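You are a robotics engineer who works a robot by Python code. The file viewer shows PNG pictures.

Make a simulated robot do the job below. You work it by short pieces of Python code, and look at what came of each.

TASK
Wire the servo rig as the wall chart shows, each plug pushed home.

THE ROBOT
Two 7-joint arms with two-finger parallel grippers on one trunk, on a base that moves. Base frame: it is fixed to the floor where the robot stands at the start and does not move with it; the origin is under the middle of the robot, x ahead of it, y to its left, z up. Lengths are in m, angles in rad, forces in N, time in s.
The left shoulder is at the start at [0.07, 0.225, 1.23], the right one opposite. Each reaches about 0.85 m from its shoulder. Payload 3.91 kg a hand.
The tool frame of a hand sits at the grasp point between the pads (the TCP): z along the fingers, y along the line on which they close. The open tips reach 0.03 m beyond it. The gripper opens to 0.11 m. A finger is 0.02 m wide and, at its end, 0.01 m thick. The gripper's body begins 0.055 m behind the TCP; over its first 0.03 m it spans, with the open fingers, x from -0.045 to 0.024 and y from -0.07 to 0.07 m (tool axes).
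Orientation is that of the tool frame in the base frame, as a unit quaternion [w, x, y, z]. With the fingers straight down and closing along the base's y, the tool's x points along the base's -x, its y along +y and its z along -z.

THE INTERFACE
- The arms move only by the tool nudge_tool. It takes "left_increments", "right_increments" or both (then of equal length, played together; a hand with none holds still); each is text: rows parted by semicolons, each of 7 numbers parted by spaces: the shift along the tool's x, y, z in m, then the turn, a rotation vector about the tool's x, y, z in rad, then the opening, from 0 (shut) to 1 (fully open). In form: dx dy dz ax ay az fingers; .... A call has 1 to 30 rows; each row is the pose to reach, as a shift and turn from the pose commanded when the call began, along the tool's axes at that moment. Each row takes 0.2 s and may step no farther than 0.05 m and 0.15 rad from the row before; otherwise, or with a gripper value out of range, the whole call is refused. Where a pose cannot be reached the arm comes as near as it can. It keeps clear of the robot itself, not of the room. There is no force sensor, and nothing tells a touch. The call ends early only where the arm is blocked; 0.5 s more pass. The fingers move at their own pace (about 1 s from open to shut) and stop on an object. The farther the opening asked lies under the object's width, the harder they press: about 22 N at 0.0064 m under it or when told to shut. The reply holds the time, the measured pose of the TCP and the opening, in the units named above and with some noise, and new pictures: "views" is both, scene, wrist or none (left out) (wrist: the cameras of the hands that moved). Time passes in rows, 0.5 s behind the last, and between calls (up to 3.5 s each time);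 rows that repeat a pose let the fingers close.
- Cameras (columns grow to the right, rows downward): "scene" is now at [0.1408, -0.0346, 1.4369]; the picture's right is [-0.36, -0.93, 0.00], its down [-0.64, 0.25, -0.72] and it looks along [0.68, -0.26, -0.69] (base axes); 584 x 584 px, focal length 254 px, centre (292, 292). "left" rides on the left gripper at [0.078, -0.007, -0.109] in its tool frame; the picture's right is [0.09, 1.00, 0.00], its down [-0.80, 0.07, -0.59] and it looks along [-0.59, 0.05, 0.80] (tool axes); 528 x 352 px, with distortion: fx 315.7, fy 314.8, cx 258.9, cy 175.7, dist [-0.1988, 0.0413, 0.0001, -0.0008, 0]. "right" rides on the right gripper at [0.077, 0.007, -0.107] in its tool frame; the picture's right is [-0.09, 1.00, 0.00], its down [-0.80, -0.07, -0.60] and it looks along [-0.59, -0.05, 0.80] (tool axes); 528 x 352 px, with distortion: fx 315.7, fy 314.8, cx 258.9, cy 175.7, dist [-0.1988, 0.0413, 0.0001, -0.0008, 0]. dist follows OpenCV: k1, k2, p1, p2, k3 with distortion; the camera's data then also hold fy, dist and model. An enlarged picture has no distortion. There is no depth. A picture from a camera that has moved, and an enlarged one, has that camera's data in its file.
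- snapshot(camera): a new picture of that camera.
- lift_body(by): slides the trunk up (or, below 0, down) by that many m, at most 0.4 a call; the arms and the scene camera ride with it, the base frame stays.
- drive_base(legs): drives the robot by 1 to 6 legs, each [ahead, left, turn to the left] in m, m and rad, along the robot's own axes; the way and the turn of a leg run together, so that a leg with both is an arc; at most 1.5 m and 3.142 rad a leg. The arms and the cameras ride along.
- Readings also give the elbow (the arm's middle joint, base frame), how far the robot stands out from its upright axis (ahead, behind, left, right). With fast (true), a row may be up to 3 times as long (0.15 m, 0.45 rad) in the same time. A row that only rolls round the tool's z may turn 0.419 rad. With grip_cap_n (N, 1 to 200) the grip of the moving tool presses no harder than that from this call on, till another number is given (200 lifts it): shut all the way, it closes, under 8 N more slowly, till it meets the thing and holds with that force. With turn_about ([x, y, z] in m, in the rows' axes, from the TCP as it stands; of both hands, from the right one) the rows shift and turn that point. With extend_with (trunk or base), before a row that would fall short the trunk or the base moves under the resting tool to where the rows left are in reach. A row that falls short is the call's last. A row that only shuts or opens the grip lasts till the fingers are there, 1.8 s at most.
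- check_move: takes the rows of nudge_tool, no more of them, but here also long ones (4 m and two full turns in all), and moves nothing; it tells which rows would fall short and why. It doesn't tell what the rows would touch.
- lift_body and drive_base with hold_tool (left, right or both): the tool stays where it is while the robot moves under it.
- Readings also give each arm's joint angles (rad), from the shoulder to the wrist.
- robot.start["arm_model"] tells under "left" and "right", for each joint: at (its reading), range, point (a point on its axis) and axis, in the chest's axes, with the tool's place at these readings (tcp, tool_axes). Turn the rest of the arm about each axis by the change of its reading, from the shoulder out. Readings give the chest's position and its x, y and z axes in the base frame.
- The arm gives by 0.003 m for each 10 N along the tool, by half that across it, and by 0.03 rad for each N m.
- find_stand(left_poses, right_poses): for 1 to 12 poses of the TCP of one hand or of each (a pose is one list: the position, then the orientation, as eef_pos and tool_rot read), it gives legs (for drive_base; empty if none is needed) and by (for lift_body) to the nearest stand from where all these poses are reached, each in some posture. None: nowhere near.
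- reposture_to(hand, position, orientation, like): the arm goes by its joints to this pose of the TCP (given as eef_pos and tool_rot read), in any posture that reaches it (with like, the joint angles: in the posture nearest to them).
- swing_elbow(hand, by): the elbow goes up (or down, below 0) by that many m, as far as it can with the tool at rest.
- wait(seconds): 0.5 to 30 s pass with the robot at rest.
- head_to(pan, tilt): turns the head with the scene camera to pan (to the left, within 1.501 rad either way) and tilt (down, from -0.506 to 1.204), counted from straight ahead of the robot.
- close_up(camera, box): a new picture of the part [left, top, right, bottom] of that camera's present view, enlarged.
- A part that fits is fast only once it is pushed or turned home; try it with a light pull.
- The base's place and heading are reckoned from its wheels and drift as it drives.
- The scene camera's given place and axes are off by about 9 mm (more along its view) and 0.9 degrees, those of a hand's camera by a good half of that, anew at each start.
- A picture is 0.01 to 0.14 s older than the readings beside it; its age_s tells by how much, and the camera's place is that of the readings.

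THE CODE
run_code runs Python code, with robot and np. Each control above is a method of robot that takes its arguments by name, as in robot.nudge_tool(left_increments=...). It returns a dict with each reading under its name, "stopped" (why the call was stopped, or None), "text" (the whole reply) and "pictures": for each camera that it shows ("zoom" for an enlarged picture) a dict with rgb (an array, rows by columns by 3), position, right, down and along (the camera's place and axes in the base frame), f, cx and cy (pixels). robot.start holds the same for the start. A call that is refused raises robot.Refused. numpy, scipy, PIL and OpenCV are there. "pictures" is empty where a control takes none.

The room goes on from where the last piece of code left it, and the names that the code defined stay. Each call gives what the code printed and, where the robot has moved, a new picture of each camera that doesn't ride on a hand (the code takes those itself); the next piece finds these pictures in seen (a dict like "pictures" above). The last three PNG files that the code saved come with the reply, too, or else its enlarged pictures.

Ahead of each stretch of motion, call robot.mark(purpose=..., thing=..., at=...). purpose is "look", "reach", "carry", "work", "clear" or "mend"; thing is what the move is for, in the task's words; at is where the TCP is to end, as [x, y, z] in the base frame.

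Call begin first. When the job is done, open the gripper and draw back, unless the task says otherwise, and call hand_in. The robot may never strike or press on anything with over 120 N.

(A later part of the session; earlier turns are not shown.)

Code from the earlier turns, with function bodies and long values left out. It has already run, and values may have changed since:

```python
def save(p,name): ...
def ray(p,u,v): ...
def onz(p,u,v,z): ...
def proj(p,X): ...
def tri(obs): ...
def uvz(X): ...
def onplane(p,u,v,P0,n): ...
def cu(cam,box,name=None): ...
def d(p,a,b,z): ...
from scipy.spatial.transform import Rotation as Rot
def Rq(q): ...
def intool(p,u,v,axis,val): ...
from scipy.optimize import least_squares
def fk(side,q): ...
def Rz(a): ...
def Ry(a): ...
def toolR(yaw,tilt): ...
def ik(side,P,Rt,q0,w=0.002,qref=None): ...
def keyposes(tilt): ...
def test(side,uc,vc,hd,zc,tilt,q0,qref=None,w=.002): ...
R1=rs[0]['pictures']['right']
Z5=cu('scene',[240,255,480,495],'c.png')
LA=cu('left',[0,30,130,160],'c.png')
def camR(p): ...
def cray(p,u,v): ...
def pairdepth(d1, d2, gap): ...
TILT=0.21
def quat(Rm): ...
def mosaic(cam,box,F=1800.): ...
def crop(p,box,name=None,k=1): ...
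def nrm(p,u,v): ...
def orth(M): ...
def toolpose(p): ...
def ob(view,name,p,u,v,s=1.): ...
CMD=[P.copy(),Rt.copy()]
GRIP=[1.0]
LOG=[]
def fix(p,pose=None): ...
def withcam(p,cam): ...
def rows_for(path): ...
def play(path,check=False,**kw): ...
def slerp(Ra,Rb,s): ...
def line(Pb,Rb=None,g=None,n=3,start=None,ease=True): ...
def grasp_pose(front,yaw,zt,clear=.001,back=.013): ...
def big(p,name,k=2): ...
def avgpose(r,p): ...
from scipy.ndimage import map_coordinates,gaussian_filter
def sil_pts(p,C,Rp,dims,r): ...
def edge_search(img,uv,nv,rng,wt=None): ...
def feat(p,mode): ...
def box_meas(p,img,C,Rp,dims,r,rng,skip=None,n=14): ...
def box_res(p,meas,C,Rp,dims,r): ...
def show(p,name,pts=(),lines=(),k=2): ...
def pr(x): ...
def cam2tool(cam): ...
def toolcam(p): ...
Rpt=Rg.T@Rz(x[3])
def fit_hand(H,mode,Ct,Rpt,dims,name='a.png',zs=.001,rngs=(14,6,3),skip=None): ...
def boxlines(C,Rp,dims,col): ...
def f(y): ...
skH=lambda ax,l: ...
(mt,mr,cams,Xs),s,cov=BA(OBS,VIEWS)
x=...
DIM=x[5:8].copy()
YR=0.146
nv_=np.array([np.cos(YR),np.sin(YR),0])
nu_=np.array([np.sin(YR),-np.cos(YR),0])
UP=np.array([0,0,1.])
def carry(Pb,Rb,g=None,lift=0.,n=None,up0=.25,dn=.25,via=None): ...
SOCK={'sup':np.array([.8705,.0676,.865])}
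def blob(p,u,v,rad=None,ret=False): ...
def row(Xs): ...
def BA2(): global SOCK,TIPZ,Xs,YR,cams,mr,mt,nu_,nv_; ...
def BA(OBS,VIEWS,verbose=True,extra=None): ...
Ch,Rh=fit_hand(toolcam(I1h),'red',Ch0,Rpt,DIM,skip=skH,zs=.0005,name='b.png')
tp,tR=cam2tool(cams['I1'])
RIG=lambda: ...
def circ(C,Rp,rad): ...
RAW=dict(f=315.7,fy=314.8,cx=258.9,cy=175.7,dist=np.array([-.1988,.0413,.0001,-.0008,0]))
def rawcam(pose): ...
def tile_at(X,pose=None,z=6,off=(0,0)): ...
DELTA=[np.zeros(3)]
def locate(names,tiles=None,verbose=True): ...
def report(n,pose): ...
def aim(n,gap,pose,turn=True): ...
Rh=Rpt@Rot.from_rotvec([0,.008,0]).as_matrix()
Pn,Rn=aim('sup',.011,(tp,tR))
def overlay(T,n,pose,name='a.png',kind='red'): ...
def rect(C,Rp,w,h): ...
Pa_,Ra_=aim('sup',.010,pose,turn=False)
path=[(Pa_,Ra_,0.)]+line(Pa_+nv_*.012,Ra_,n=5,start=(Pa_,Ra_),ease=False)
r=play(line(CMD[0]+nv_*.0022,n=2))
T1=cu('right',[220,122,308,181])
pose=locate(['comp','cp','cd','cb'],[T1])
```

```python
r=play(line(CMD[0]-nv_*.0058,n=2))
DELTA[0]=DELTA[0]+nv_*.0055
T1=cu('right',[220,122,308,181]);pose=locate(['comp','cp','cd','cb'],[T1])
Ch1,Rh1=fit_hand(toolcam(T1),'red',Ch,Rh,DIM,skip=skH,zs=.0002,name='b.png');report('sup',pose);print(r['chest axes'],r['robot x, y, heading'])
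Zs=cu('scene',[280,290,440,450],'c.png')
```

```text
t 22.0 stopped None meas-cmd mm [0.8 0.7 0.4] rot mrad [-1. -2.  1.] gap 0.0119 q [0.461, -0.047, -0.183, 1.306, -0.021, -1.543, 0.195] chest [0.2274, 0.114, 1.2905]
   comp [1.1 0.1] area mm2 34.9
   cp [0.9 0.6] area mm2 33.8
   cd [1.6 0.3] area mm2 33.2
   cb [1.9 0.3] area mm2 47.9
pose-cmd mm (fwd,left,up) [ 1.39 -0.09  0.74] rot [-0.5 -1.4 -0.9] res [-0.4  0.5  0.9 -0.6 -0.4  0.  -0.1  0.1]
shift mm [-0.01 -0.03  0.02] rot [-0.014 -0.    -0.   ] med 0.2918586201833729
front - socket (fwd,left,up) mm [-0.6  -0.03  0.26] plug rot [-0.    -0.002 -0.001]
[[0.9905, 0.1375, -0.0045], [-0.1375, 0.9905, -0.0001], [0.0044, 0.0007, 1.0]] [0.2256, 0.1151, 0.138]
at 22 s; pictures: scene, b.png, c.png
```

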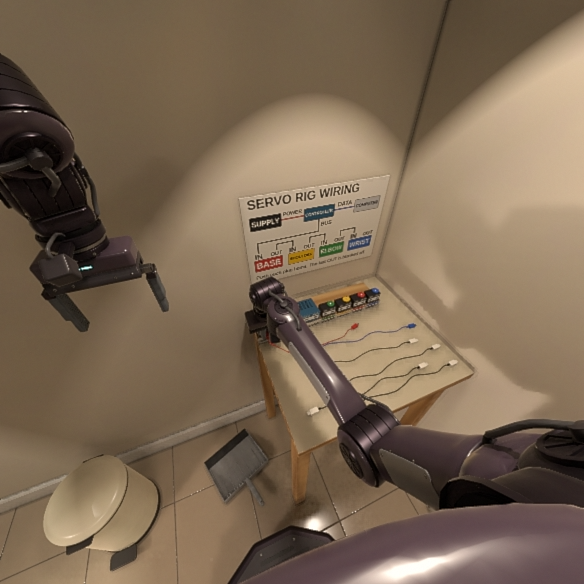

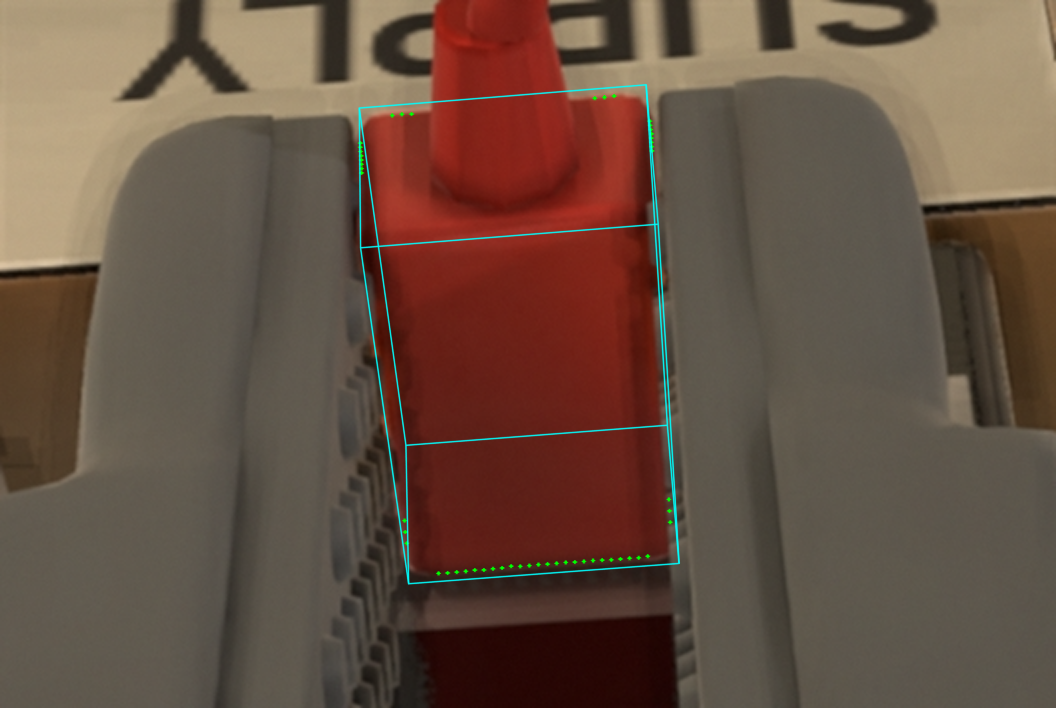

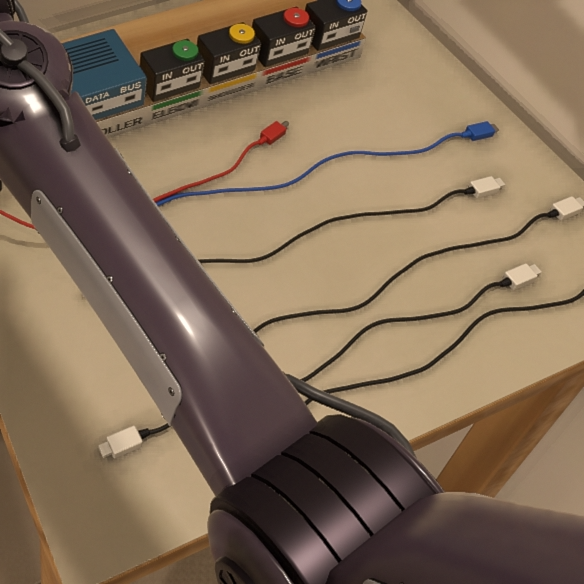

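```python
ZT=0.8203;ZC=ZT+.0045
R1k=withcam(R1,cams['R1'])
a_=dict(w4L=(314,10),w3L=(366,24),w2L=(316,49),w1L=(343,91),blueL=(317,121.5),redR=(190,152.5),blueR=(136,119),w1R=(147,91),w2R=(115,72.5),w3R=(153,45),w4R=(103,38.5))
b_=dict(w4L=(263,370),w3L=(178,379),w2L=(232,320),w1L=(164,274),blueL=(176,226),redR=(324,147),blueR=(415,173),w1R=(419,208),w2R=(474,222),w3R=(444,267),w4R=(517,261))
PX=[onz(R1k,*a_[k],ZC) for k in a_]+[x[:3],SOCK['sup'],SOCK['comp'],SOCK['cp']];UV=[b_[k] for k in a_]+[(98,225),(62,186),(101,174),(135,165)]
def scam(y): return (np.array(Z5['position'])+y[:3],Rot.from_rotvec(y[3:]).as_matrix()@orth(camR(Z5)))
s_=least_squares(lambda y:np.r_[(proj(withcam(Z5,scam(y)),PX)-UV).ravel(),y[:3]/.012,y[3:]/.016],np.zeros(6),x_scale=.001);print(s_.x,s_.fun.round(1))
SCAM=scam(s_.x)
def rig(X): return ((np.array(X)-SOCK['sup'])@np.c_[nu_,nv_,UP]+[0,0,SOCK['sup'][2]-ZT]).round(4)
for k,X in zip(a_,PX): print(k,rig(X))
Zq=withcam(cu('scene',[330,305,380,355],'a.png'),SCAM)
```

```text
[-0.0056  0.002  -0.0222 -0.0082 -0.0351 -0.0005] [-0.7  1.9 -0.3  0.3 -1.1 -0.9 -1.2  1.3  1.8 -0.3 -0.6  0.2 -0.6 -1.3  0.2  0.4  0.1 -0.1  0.5 -0.6 -1.  -0.2  0.  -0.2 -1.2  0.9  1.3  0.1  3.1 -1.8 -0.5
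  0.2 -1.8 -0.5 -2.2 -0. ]
w4L [ 0.1279 -0.2834  0.0045]
w3L [ 0.0426 -0.257   0.0045]
w2L [ 0.1265 -0.2194  0.0045]
w1L [ 0.0789 -0.1405  0.0045]
blueL [ 0.1263 -0.0829  0.0045]
redR [ 0.3792 -0.0384  0.0045]
blueR [ 0.4679 -0.1245  0.0045]
w1R [ 0.4298 -0.1768  0.0045]
w2R [ 0.4798 -0.2201  0.0045]
w3R [ 0.3971 -0.2567  0.0045]
w4R [ 0.4829 -0.2832  0.0045]
at 22 s; pictures: a.png
```

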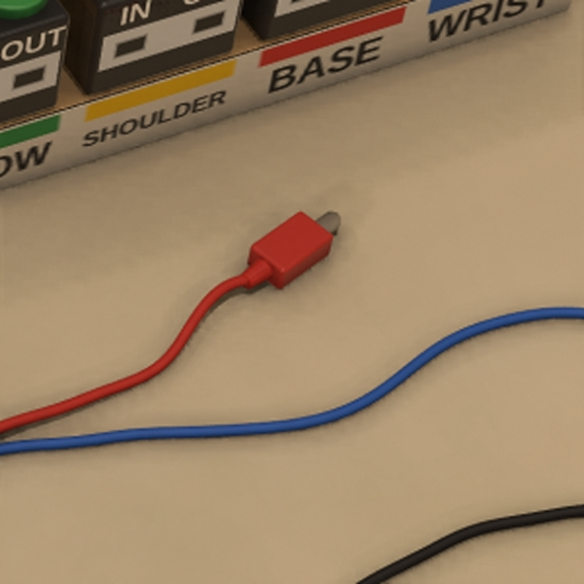

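```python
def plug_from_top(p,rear_pts,front_pts):
    rr=np.mean([onz(p,*q,ZT+.0088) for q in rear_pts],0);ff=np.mean([onz(p,*q,ZT+.0088) for q in front_pts],0);a=ff-rr
    C=(rr+ff)/2;C[2]=ZC;print('plug',rig(C),'len %.4f'%np.linalg.norm(a),'yaw rel %.3f'%(np.arctan2(a[1],a[0])-YR));return C,np.arctan2(a[1],a[0])
def grasp_pose(C,yaw,clear=.0006,back=.002):
    Rg=toolR(yaw,TILT);tip=np.array([C[0],C[1],ZT+clear+.0097*np.sin(TILT)])-back*np.array([np.cos(yaw),np.sin(yaw),0])
    return tip-.030*Rg[:,2],Rg
def spline(pts,Rb,g,a0=.1,a1=.9,vmax=.035,v0=.008):
    """smooth path through control points (B-spline like), turning between a0 and a1 of the way"""
    from scipy.interpolate import BSpline
    pts=np.array(pts);k=min(3,len(pts)-1);t=np.r_[[0]*k,np.linspace(0,1,len(pts)-k+1),[1]*k]
    s=np.linspace(0,1,800);B=BSpline(t,pts,k)(s);dl=np.linalg.norm(np.diff(B,axis=0),axis=1);al=np.r_[0,np.cumsum(dl)]
    Ra=CMD[1];ang=np.linalg.norm(Rot.from_matrix(Rb@Ra.T).as_rotvec())
    tt=np.clip((al/al[-1]-a0)/(a1-a0),0,1);a=.6*tt+.4*tt*tt*(3-2*tt)
    vl=np.minimum(vmax,v0+.7*np.minimum(al[1:],al[-1]-al[1:]))
    ds=np.maximum(dl/vl,np.diff(a)*ang/.138);cs=np.r_[0,np.cumsum(ds)];n=int(np.ceil(cs[-1]))
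    si=np.interp(np.arange(1,n+1)/n*cs[-1],cs,np.arange(800))
    return [(np.array([np.interp(i,np.arange(800),B[:,j]) for j in range(3)]),slerp(Ra,Rb,np.interp(i,np.arange(800),a)),g) for i in si]
def tips(path):
    for Pp,Rp,g in path: print(rig(Pp+Rp[:,2]*.03),'yaw %.2f'%(np.arctan2(-Rp[1,0],-Rp[0,0])-YR))
GO=.026/.11
Cp,yp=plug_from_top(Zq,[(250,249),(281,273)],[(301,212),(332,237)])
Pg,Rg=grasp_pose(Cp,yp);Ph=Pg+UP*.022
P0_=CMD[0]+nv_*.001
rel=[(P0_,CMD[1],0.),(P0_,CMD[1],GO)]
path=spline([P0_,P0_+UP*.022-nv_*.002,P0_+UP*.035-nv_*.03+nu_*.02,Ph+UP*.05-nu_*.04,Ph+UP*.02,Ph],Rg,GO,a0=.15,a1=.92)
tips(path);print(play(rel+path,check=True)['text'])
robot.mark(purpose='clear',thing='red plug in SUPPLY',at=[float(v) for v in P0_])
r=play(rel)
robot.mark(purpose='reach',thing='red power cable, right plug',at=[float(v) for v in Pg])
r=play(path,views='wrist');save(r['pictures']['right'],'a.png')
DELTA[0]=np.zeros(3);T1=tile_at(Cp);big(T1,'b.png');
```

```text
plug [ 0.2924 -0.0581  0.0045] len 0.0219 yaw rel -1.282
[ 0.0012 -0.0142  0.0532] yaw 0.00
[ 0.0141 -0.0241  0.0672] yaw 0.00
[ 0.0455 -0.0353  0.0731] yaw -0.06
[ 0.0759 -0.041   0.0747] yaw -0.20
[ 0.1018 -0.0444  0.0751] yaw -0.33
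[ 0.1256 -0.047   0.0749] yaw -0.46
[ 0.1484 -0.0492  0.0742] yaw -0.60
[ 0.1709 -0.0511  0.0731] yaw -0.73
[ 0.1938 -0.053   0.0712] yaw -0.87
[ 0.2178 -0.0548  0.0683] yaw -1.00
[ 0.2442 -0.0566  0.063 ] yaw -1.13
[ 0.2738 -0.0582  0.051 ] yaw -1.26
[ 0.2883 -0.0586  0.0353] yaw -1.28
[ 0.2905 -0.0586  0.0246] yaw -1.28
every row is in reach
t 23.1 stopped None meas-cmd mm [-1.  -0.8 -1.3] rot mrad [-1. -2.  1.] gap 0.0261 q [0.457, -0.047, -0.182, 1.302, -0.023, -1.539, 0.194] chest [0.2272, 0.1141, 1.2905]
t 26.4 stopped None meas-cmd mm [ 1.3 -0.1  0.8] rot mrad [ 5.  0. -2.] gap 0.0261 q [0.469, 0.244, 0.066, 1.185, 0.389, -1.58, 0.716] chest [0.2276, 0.114, 1.2899]
at 26 s; pictures: scene, a.png, b.png
```

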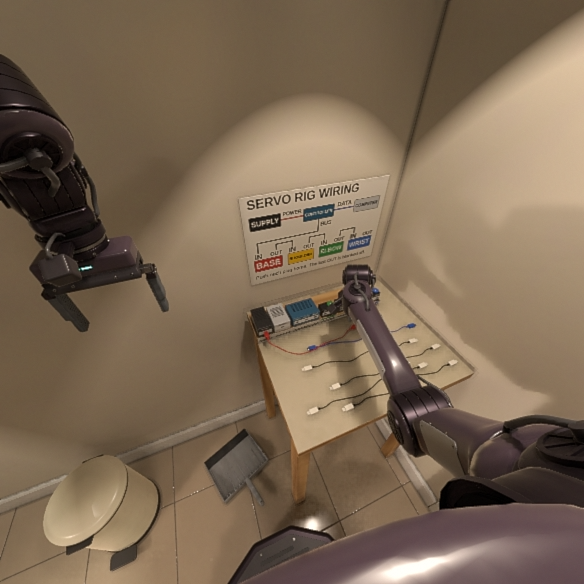

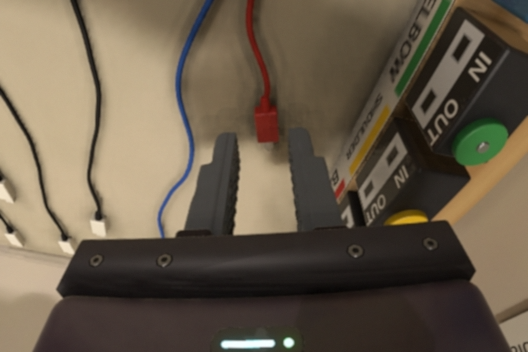

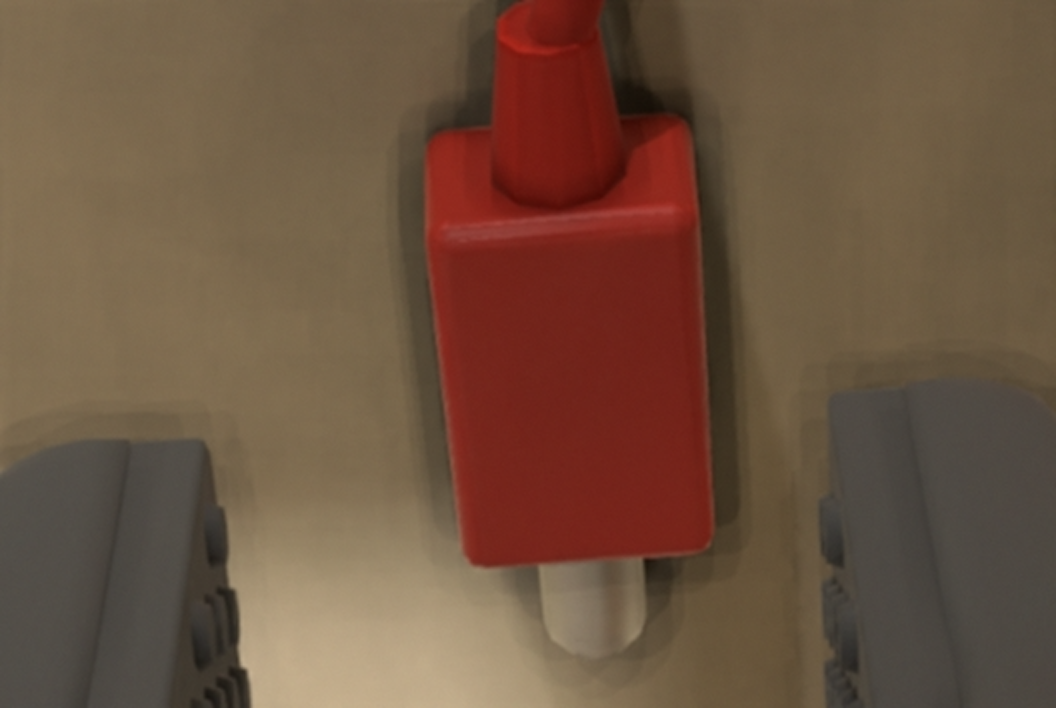

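```python
def curpose(T):
    tpP,tRP=toolpose(T);rr=LOG[-1][2]
    return (2*CMD[0]+tpP+np.array(rr['right_eef_pos']))/4,slerp(CMD[1],slerp(tRP,Rq(rr['right_tool_rot']),.5),.6)
def fit_table(T,pose,C0,yaw0,mode,dims,name='a.png',zs=.001,rngs=(30,14,6,3),skip=None,rs=.02):
    V=fix(T,pose);im=feat(T,mode);y=np.zeros(6)
    skip=skip or (lambda ax,l:ax==1 and l[0]<0 and abs(l[1])<.0038)
    g=lambda y:(C0+y[:3],Rz(yaw0+y[5])@Rot.from_rotvec([y[3],y[4],0]).as_matrix(),dims)
    for i,rng in enumerate(rngs):
        m=box_meas(V,im,*g(y),.001,rng,skip,n=20);k=.1 if i<len(rngs)-2 else 1
        s_=least_squares(lambda y:np.r_[box_res(V,m,*g(y),.001)/2,y[2]/zs/k,y[3:5]/rs/k],y,x_scale=.001,loss='soft_l1',f_scale=.5);y=s_.x
    print('table fit shift mm',(y[:3]@RIG()*1000).round(2),'rot',y[3:].round(3),'med px %.2f'%(np.median(np.abs(s_.fun))*2))
    C_,R_,_=g(y);show(V,name,[(k[4],(0,255,0)) for k in m],boxlines(C_,R_,dims,(0,255,255)));return C_,yaw0+y[5],R_
pose=locate(['ei','eo','si'],[T1])
Cf,yf,Rf=fit_table(T1,pose,Cp,yp,'red',DIM)
```

```text
ei [-11.4  -5.1] area mm2 47.4
   eo [-10.2  -6.1] area mm2 46.7
   si [-9.5 -3.3] area mm2 47.9
pose-cmd mm (fwd,left,up) [ 0.84 -0.09  0.23] rot [ 3.5  0.1 -0.2] res [ 0.3 -1.  -0.7  2.6  0.5 -1.7]
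table fit shift mm [2.66 2.07 1.09] rot [-0.006  0.005  0.001] med px 0.25
at 26 s; pictures: a.png
```

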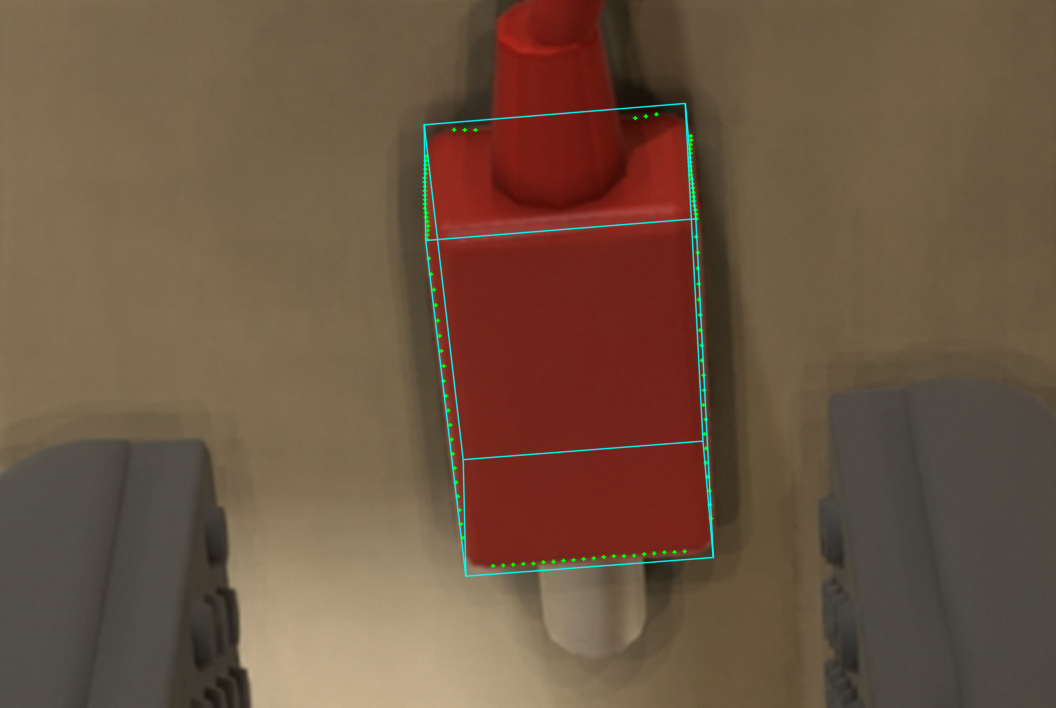

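```python
Cf,yf,Rf=fit_table(T1,pose,Cp,yp,'red',DIM,zs=.0002)
CH0=np.array([-.0009,0,.0274])
def grip(Cf,yf,pose,clear=-.0002,back=.0013):
    Pg,Rg=grasp_pose(Cf,yf,clear=clear,back=back)
    Pc=CMD[0]+(Pg-pose[0])
    path=line(Pc,Rg,n=3);path+=[(Pc,Rg,GRIP[0]),(Pc,Rg,0.)]
    return play(path)
r=grip(Cf,yf,pose)
H1=toolcam(cu('right',[220,122,308,181]))
Ch,Rh=fit_hand(H1,'red',CH0,Rpt,DIM,skip=skH,zs=.0002);print(Ch)
```

```text
table fit shift mm [2.77 1.62 0.53] rot [-0.007 -0.003  0.   ] med px 0.29
t 28.3 stopped None meas-cmd mm [-0.6  0.4 -0.5] rot mrad [6. 2. 0.] gap 0.0119 q [0.475, 0.225, 0.082, 1.119, 0.379, -1.515, 0.716] chest [0.2276, 0.114, 1.2899]
shift mm [-0.16 -0.01 -0.01] rot [-0.004  0.001 -0.002] med 0.16395731361517285
[-0.0007 -0.      0.0274]
at 28 s; pictures: scene, a.png
```

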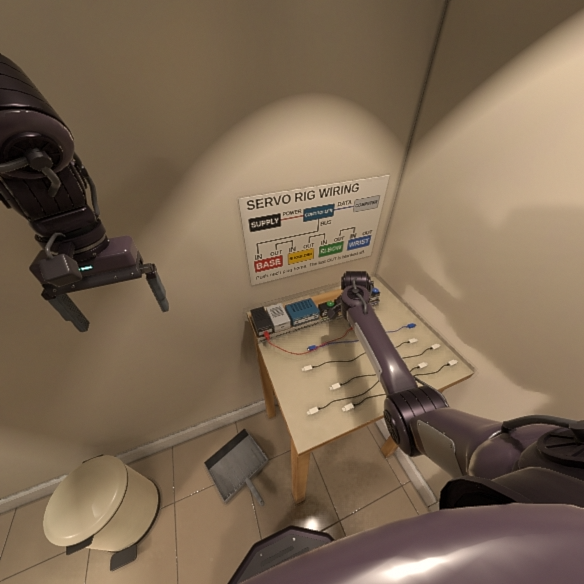

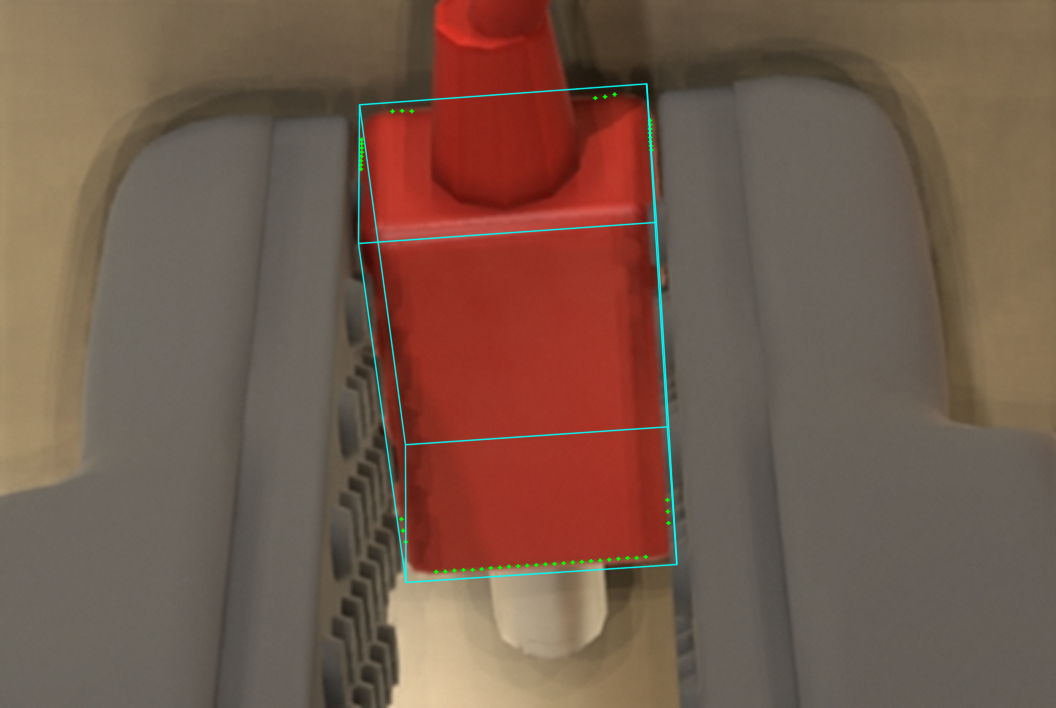

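```python
def prepose(n,gap):
    Rw=RIG()@Rh.T;return SOCK[n]-nv_*gap-Rw@(Ch+Rh[:,0]*DIM[0]/2),Rw
Rh=Rpt@Rot.from_rotvec([0,.004,0]).as_matrix()
Pi,Ri=prepose('cp',.0135);Pi-=UP*.0004
Pa=CMD[0]
path=spline([Pa,Pa+UP*.04,Pa+UP*.09-nu_*.05,Pi+UP*.05+nu_*.02-nv_*.025,Pi-nv_*.018+UP*.003,Pi],Ri,0.,a0=.12,a1=.85)
tips(path);print(play(path,check=True)['text'])
robot.mark(purpose='carry',thing='red power plug to the CONTROLLER POWER socket',at=[float(v) for v in Pi])
r=play(path,views='wrist');save(r['pictures']['right'],'c.png')
DELTA[0]=np.zeros(3)
T1=cu('right',[220,140,308,199]);pose=locate(['comp','cb','ei','eo','si'],[T1])
H1=toolcam(cu('right',[220,122,308,181]));Ch,Rh1=fit_hand(H1,'red',Ch,Rh,DIM,skip=skH,zs=.0002,name='b.png')
report('cp',pose);overlay(T1,'cp',pose)
```

```text
[ 0.2888 -0.0565  0.0125] yaw -1.28
[ 0.2835 -0.0565  0.0329] yaw -1.27
[ 0.2702 -0.0556  0.0539] yaw -1.14
[ 0.2555 -0.0548  0.0669] yaw -1.01
[ 0.2402 -0.0539  0.0759] yaw -0.88
[ 0.2247 -0.0531  0.0821] yaw -0.75
[ 0.2089 -0.0523  0.0862] yaw -0.62
[ 0.1925 -0.0515  0.0885] yaw -0.49
[ 0.1753 -0.0505  0.0888] yaw -0.36
[ 0.157  -0.0494  0.0864] yaw -0.23
[ 0.1372 -0.0478  0.0793] yaw -0.10
[ 0.1165 -0.0435  0.0619] yaw 0.00
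[ 0.1072 -0.0338  0.0467] yaw 0.00
[ 0.1059 -0.0243  0.0424] yaw 0.00
every row is in reach
t 32.3 stopped None meas-cmd mm [-1.6 -0.4 -0.1] rot mrad [ 2.  3. -2.] gap 0.0119 q [0.442, 0.031, 0.14, 1.337, -0.597, -1.564, 0.442] chest [0.2271, 0.1144, 1.2893]
   comp [12.9 -2. ] area mm2 33.8
   cb [12.7  0.7] area mm2 47.3
   ei [11.8  1.6] area mm2 48.1
   eo [11.4  1.7] area mm2 47.7
   si [10.2  2.2] area mm2 47.7
pose-cmd mm (fwd,left,up) [-0.12 -1.28  0.11] rot [ 1.2  0.7 -2.2] res [-0.1  0.1  0.3  0.2  0.1 -0.5 -0.7  0.2  0.4 -0. ]
shift mm [ 0.09  0.06 -0.01] rot [-0.009  0.006 -0.005] med 0.1819197271509529
front - socket (fwd,left,up) mm [-13.55  -1.22  -0.32] plug rot [ 0.001  0.001 -0.002]
at 32 s; pictures: scene, c.png, b.png, a.png
```

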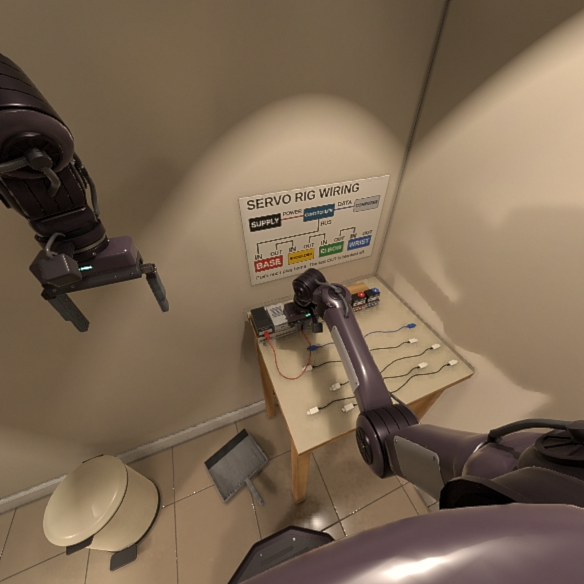

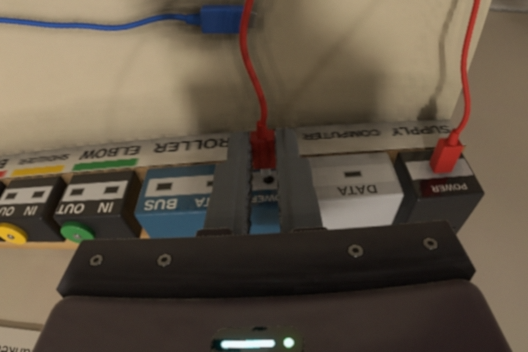

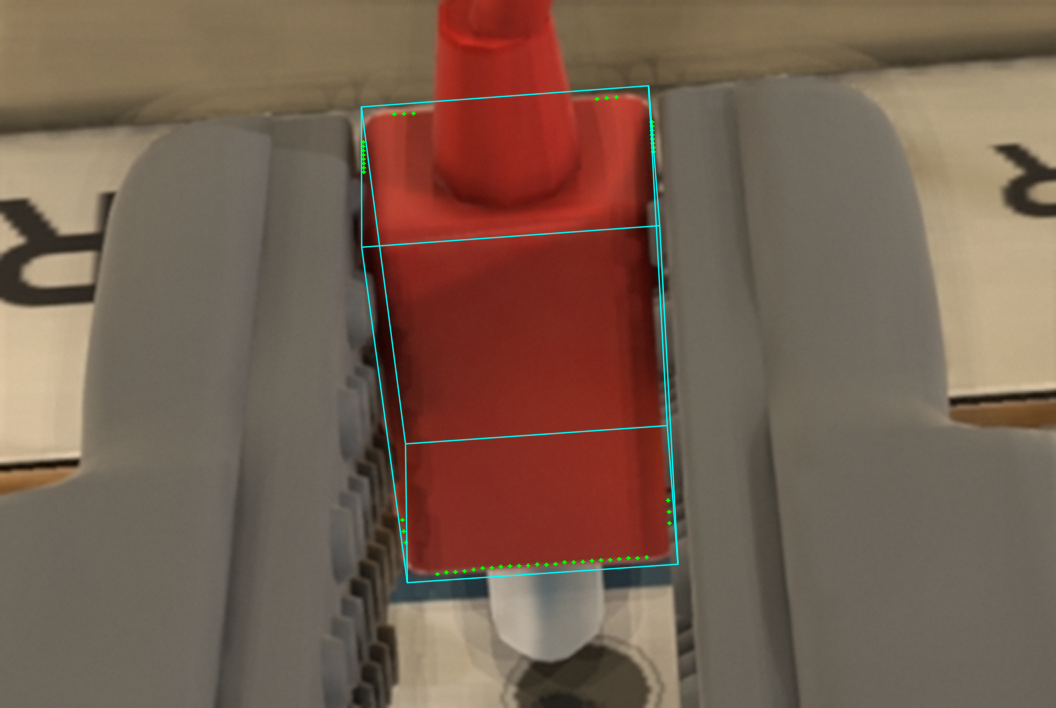

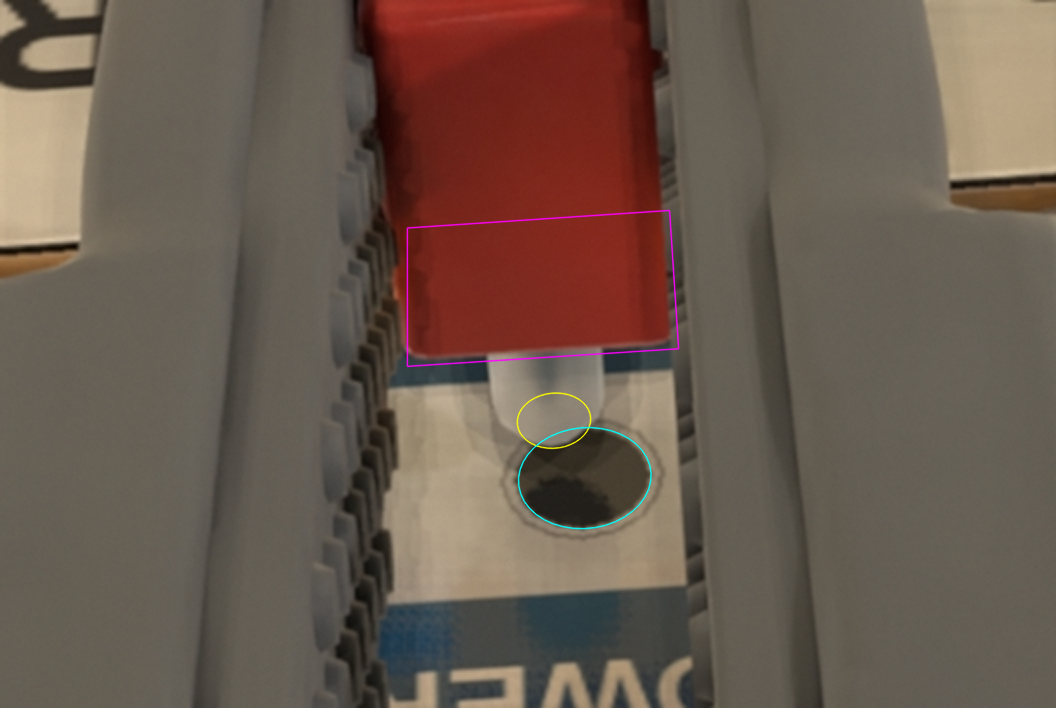

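```python
def push(n,pose,g0,over=.0038,dl=0.,dz=0.,what=''):
    Pa_,Ra_=aim(n,g0,pose,turn=False);Pa_=Pa_-nu_*dl+UP*dz
    path=[(Pa_,Ra_,0.)]+[(Pa_+nv_*s,Ra_,0.) for s in np.interp(np.arange(1,7),[0,2,6],[0,.0035,g0+over])]
    robot.mark(purpose='work',thing='push home '+what,at=[float(v) for v in path[-1][0]])
    r=play(path);DELTA[0]=DELTA[0]-nv_*(over+.0003);return r
def seat(n,refs,mode,name='a.png'):
    global Chs
    T=cu('right',[220,122,308,181]);pose=locate(refs,[T],verbose=False)
    Chs,Rh1=fit_hand(toolcam(T),mode,Ch,Rh,DIM,skip=skH,zs=.0002,name=name)
    e=report(n,pose);print('with slip: gap %.2f'%(e[0]+((Chs-Ch)@Rh[:,0])*1000),'chest lean',LOG[-1][2]['chest axes'][2][0]);return pose,e
r=push('cp',pose,.0118,dl=.0002,what='the red power plug in CONTROLLER POWER')
pose,e=seat('cp',['comp','cb','ei','eo'],'red')
```

```text
t 33.9 stopped None meas-cmd mm [-4.7 -1.4  0.7] rot mrad [-5. 15. -3.] gap 0.0119 q [0.503, 0.045, 0.112, 1.25, -0.572, -1.552, 0.44] chest [0.2255, 0.1152, 1.2892]
pose-cmd mm (fwd,left,up) [-4.64 -1.31  0.64] rot [-1.8  5.5 -4.3] res [-0.   0.1 -0.2 -0.2  1.4  0.2 -1.2 -0.1]
shift mm [-0.01 -0.01  0.01] rot [-0.006 -0.01  -0.004] med 0.265786103345409
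front - socket (fwd,left,up) mm [-0.85  0.06  0.45] plug rot [-0.002  0.005 -0.004]
with slip: gap -0.86 chest lean 0.0026
at 34 s; pictures: scene, a.png
```

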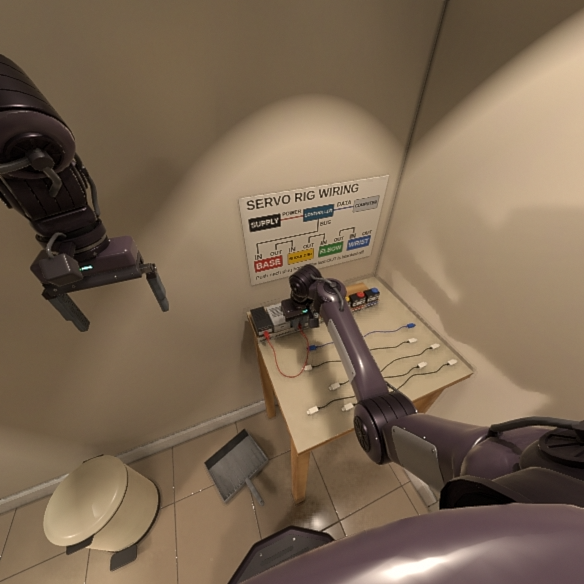

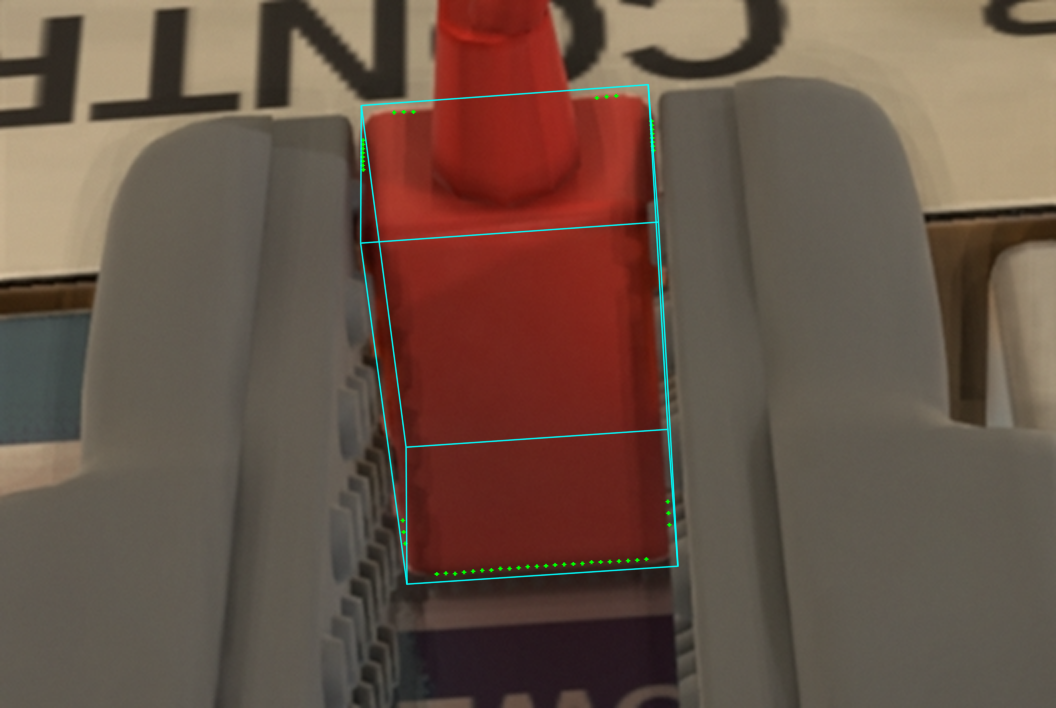

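```python
def pull(d=.0020):
    back=-(DELTA[0]@nv_)+d
    r=play(line(CMD[0]-nv_*back,n=2));DELTA[0]=DELTA[0]+nv_*(back-.0003);return r
r=pull(.0018)
pose,e=seat('cp',['comp','cb','ei','eo'],'red')
Zq=withcam(cu('scene',[255,305,355,405],'b.png'),SCAM)
Lz=cu('left',[0,0,130,130],'c.png')
```

```text
t 34.6 stopped None meas-cmd mm [ 1.1 -0.5  0.4] rot mrad [ 0.  1. -5.] gap 0.0119 q [0.478, 0.042, 0.117, 1.288, -0.576, -1.548, 0.443] chest [0.2296, 0.1135, 1.2893]
pose-cmd mm (fwd,left,up) [ 1.61 -1.41  0.47] rot [-0.1 -0.  -5.3] res [-0.3  0.2  0.2  0.2  1.1 -0.5 -1.1  0.2]
shift mm [-0.   -0.02  0.  ] rot [-0.005 -0.007 -0.005] med 0.30125562138952394
front - socket (fwd,left,up) mm [-0.9  -0.02  0.37] plug rot [-0.    -0.    -0.005]
with slip: gap -0.90 chest lean 0.0056
at 35 s; pictures: scene, a.png, b.png, c.png
```

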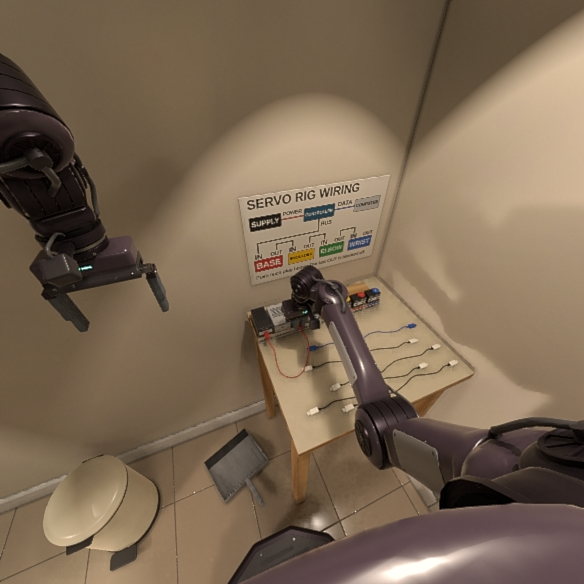

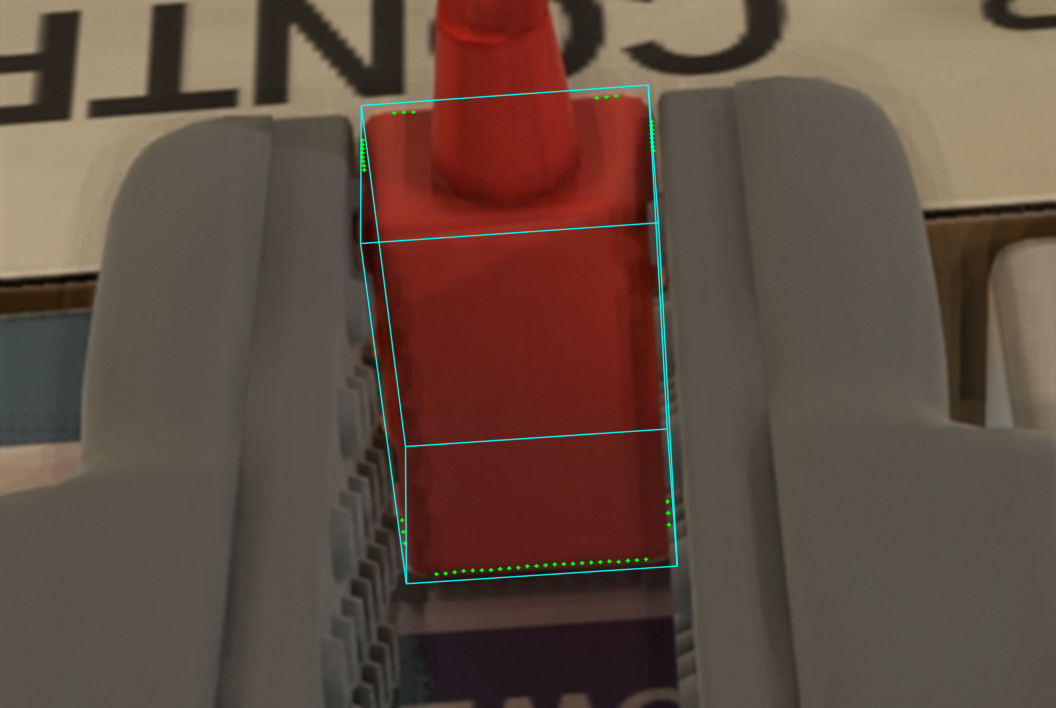

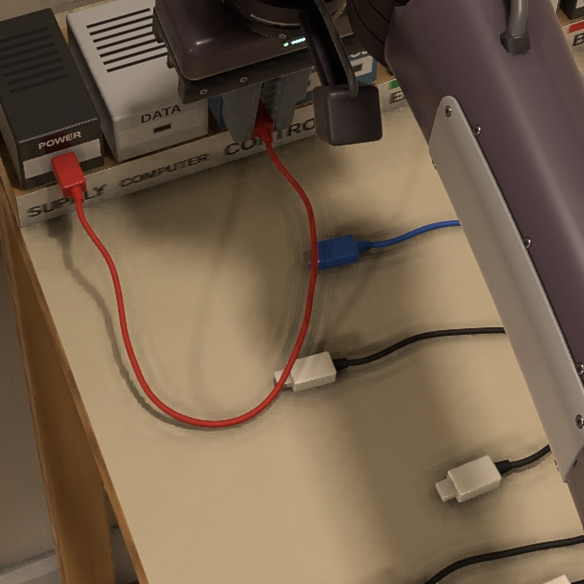

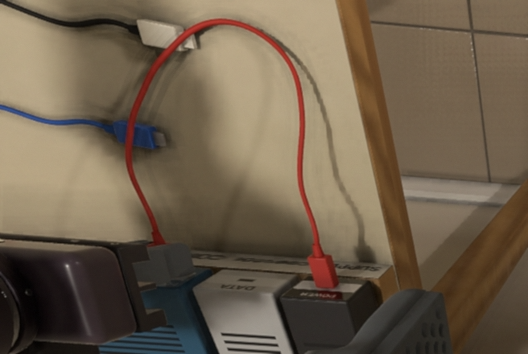

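```python
PXl=[SOCK['comp'],SOCK['cp'],SOCK['sup'],x[:3],PX[4]];UVl=[blob(LA,263,210,rad=20),blob(LA,186,205,rad=12),blob(LA,349,216,rad=12),(310,127),(145,56)]
print(UVl)
def lcam(y): return (np.array(LA['position'])+y[:3],Rot.from_rotvec(y[3:]).as_matrix()@orth(camR(LA)))
s_=least_squares(lambda y:np.r_[(proj(withcam(LA,lcam(y)),PXl)-np.array(UVl)).ravel(),y[:3]/.007,y[3:]/.009],np.zeros(6),x_scale=.001);print(s_.x,s_.fun.round(1))
LCAM=lcam(s_.x);Lz=withcam(Lz,LCAM)
def cable3d(p1,pts1,p2,pts2):
    pts2=np.array(pts2,float);t=np.linspace(0,len(pts2)-1,400);dense=np.c_[np.interp(t,range(len(pts2)),pts2[:,0]),np.interp(t,range(len(pts2)),pts2[:,1])];out=[]
    for q in pts1:
        zz=np.linspace(ZT-.004,ZT+.08,170);X=np.array([onz(p1,*q,z) for z in zz]);uv=proj(p2,X)
        dd=np.min(np.linalg.norm(uv[:,None]-dense[None],axis=2),1);i=np.argmin(dd);out.append(X[i]);print(q,rig(X[i]),'%.1f'%dd[i])
    return out
cable3d(Zq,[(271,150),(297,187),(312,220),(315,257),(310,305),(297,352),(278,388),(250,414),(215,425)],Lz,[(157,236),(147,205),(133,178),(129,150),(133,115),(145,82),(165,53),(190,30),(215,21),(245,24),(275,40),(296,65),(303,110)]);
print(rig(onz(Zq,337,250,ZC+.002)),rig(onz(Lz,135,136,ZC+.002)),rig(onz(Zq,313,371,ZC+.002)),rig(onz(Lz,160,35,ZC+.002)))
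T2=fix(cu('right',[170,0,302,88],'a.png'),pose)
```

```text
[array([263.5636, 209.7203]), array([185.4555, 204.2491]), array([350.0898, 215.7771]), (310, 127), (145, 56)]
[0.0064 0.0077 0.0018 0.0029 0.0026 0.0043] [ 0.3 -0.1  1.6  0.  -1.2 -0.3  0.9  1.7 -1.4 -1.1  0.9  1.1  0.3  0.3  0.3  0.5]
(271, 150) [ 0.105  -0.0389  0.0467] 0.2
(297, 187) [ 0.1095 -0.0625  0.0412] 0.2
(312, 220) [ 0.1102 -0.0803  0.0348] 0.1
(315, 257) [ 0.1036 -0.0985  0.0298] 0.3
(310, 305) [ 0.0914 -0.1195  0.0233] 0.4
(297, 352) [ 0.0768 -0.1368  0.0154] 0.2
(278, 388) [ 0.0615 -0.1487  0.0104] 0.1
(250, 414) [ 0.044  -0.1552  0.0084] 0.2
(215, 425) [ 0.0259 -0.1553  0.0104] 0.2
[ 0.1244 -0.0839  0.0065] [ 0.1247 -0.0834  0.0065] [ 0.0823 -0.1445  0.0065] [ 0.0829 -0.1449  0.0065]
at 35 s; pictures: a.png
```

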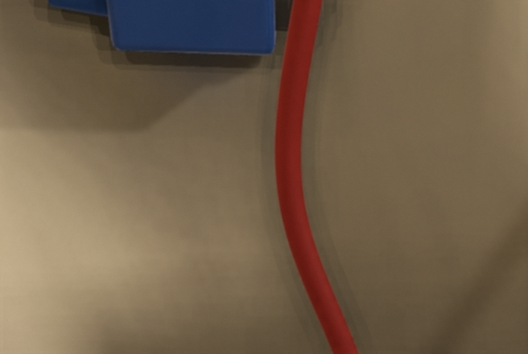

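```python
def W(u,v,z): return np.array([SOCK['sup'][0],SOCK['sup'][1],ZT])+nu_*u+nv_*v+UP*z
def release(g,what):
    P0_=CMD[0]+nv_*(DELTA[0]@nv_)
    robot.mark(purpose='clear',thing=what,at=[float(v) for v in P0_])
    return play([(P0_,CMD[1],0.),(P0_,CMD[1],g)])
a=onz(Zq,318,256,ZC+.002)-onz(Zq,368,246,ZC+.002);yp=np.arctan2(a[1],a[0]);print(yp-YR)
a=onz(Lz,160,139,ZC+.001)-onz(Lz,108,127,ZC+.001);print(np.arctan2(a[1],a[0])-YR)
yp=YR+1.56;Cp=W(.1252,-.0835,.0045)
Pg,Rg=grasp_pose(Cp,yp);Ph=Pg+UP*.020+nu_*.007
r=release(GO,'red plug in CONTROLLER POWER');P0_=CMD[0]
path=spline([P0_,P0_+UP*.022-nv_*.002,P0_+UP*.034-nv_*.02+nu_*.012,Ph+UP*.05+nu_*.02+nv_*.01,Ph+UP*.02+nu_*.012,Ph],Rg,GO,a0=.17,a1=.72)
tips(path);print(play(path,check=True)['text'])
robot.mark(purpose='reach',thing='blue data cable, left plug',at=[float(v) for v in Pg])
r=play(path,views='wrist');save(r['pictures']['right'],'c.png')
DELTA[0]=np.zeros(3);T1=tile_at(Cp)
pose=locate(['cb','ei','cd'],[T1])
Cf,yf,Rf=fit_table(T1,pose,Cp,yp,'blue',DIM,zs=.0002);big(T1,'b.png');
```

```text
1.4187472920495199
1.4132760696716384
t 36.1 stopped None meas-cmd mm [-0.6 -0.  -0.1] rot mrad [-0. -1.  2.] gap 0.0259 q [0.482, 0.042, 0.115, 1.279, -0.579, -1.545, 0.438] chest [0.2275, 0.1157, 1.2897]
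[ 0.1051 -0.0135  0.0533] yaw 0.00
[ 0.1094 -0.0205  0.0666] yaw 0.04
[ 0.1129 -0.026   0.0705] yaw 0.17
[ 0.1164 -0.0309  0.0724] yaw 0.30
[ 0.1198 -0.0353  0.0734] yaw 0.43
[ 0.123  -0.0396  0.0739] yaw 0.56
[ 0.1263 -0.0437  0.074 ] yaw 0.69
[ 0.1296 -0.0479  0.0739] yaw 0.82
[ 0.133  -0.0522  0.0733] yaw 0.95
[ 0.1364 -0.0566  0.0723] yaw 1.08
[ 0.1399 -0.0613  0.0706] yaw 1.21
[ 0.1434 -0.0664  0.0678] yaw 1.34
[ 0.1462 -0.0719  0.0632] yaw 1.47
[ 0.1464 -0.0794  0.0503] yaw 1.56
[ 0.1393 -0.0831  0.0318] yaw 1.56
[ 0.1342 -0.0835  0.0226] yaw 1.56
every row is in reach
t 40.9 stopped None meas-cmd mm [ 0.9 -1.5 -1.4] rot mrad [ 0. -1. -2.] gap 0.0259 q [0.459, -0.106, 0.499, 1.318, -0.494, -1.796, -1.491] chest [0.2274, 0.1155, 1.29]
   cb [ 5.7 15.2] area mm2 45.6
   ei [ 5.7 17.2] area mm2 45.3
   cd [ 5.9 14.3] area mm2 34.6
pose-cmd mm (fwd,left,up) [ 0.39 -0.92 -0.95] rot [ 0.5  0.  -1.6] res [ 0.2  0.7  0.  -0.3 -0.3 -0.5]
table fit shift mm [2.45 1.78 0.1 ] rot [-0.008 -0.009 -0.115] med px 0.24
at 41 s; pictures: scene, c.png, a.png, b.png
```

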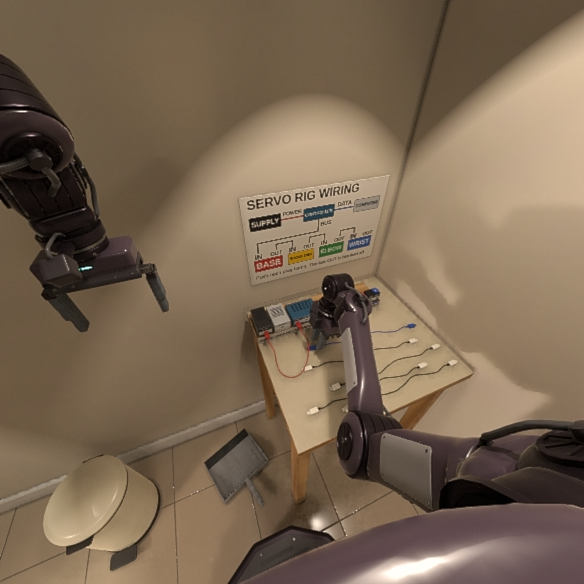

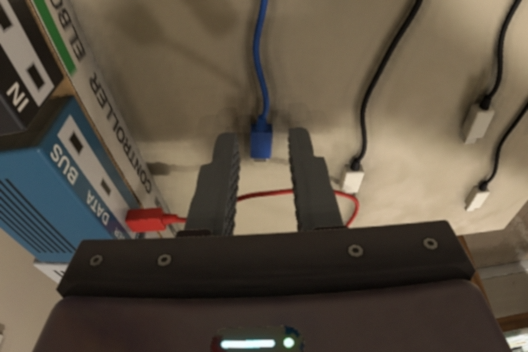

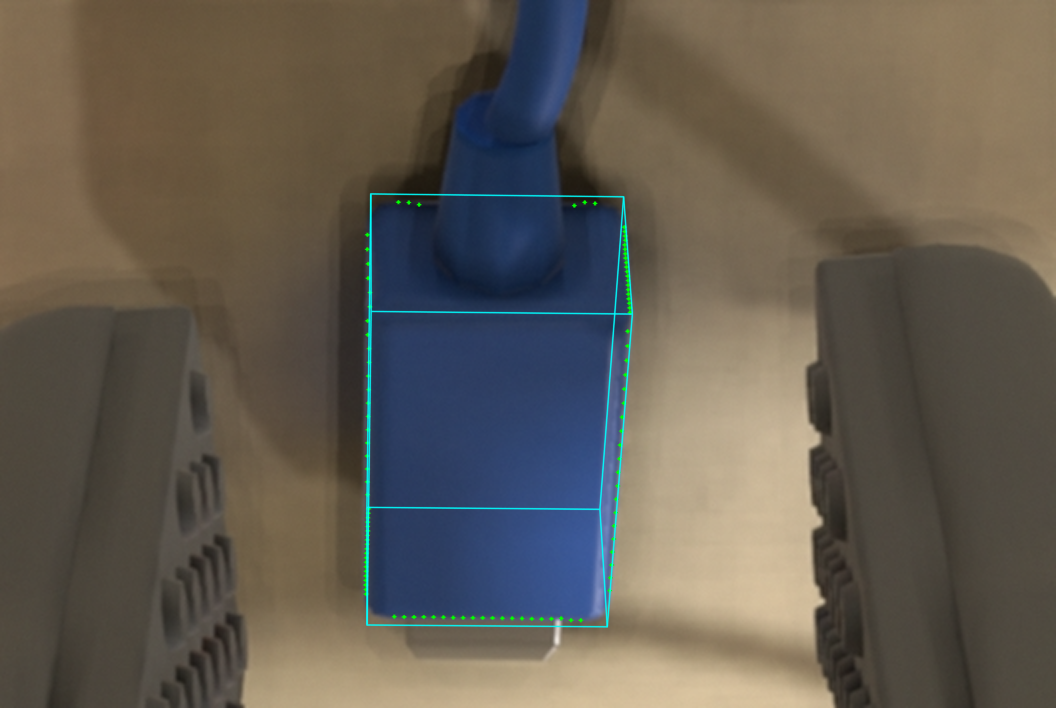

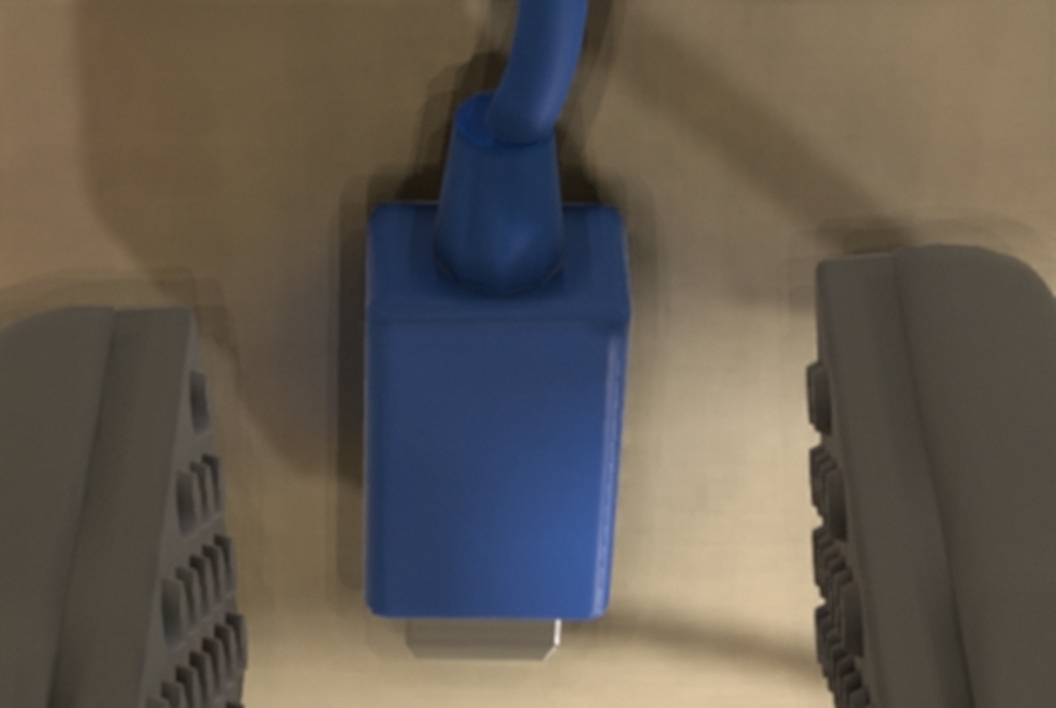

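```python
r=grip(Cf,yf,pose)
H1=toolcam(cu('right',[220,122,308,181]))
Ch,Rh=fit_hand(H1,'blue',CH0,Rpt,DIM,skip=skH,zs=.0002);print(Ch)
save(robot.snapshot(camera='right')['pictures']['right'],'b.png')
```

```text
t 42.4 stopped None meas-cmd mm [ 1.7 -0.3 -0.9] rot mrad [-0.  6. -3.] gap 0.012 q [0.426, -0.101, 0.452, 1.297, -0.44, -1.717, -1.396] chest [0.2274, 0.1155, 1.29]
shift mm [ 0.87 -0.05 -0.05] rot [-0.005 -0.025  0.002] med 0.34163081427915043
[-0.0017 -0.0001  0.0276]
at 42 s; pictures: scene, a.png, b.png
```

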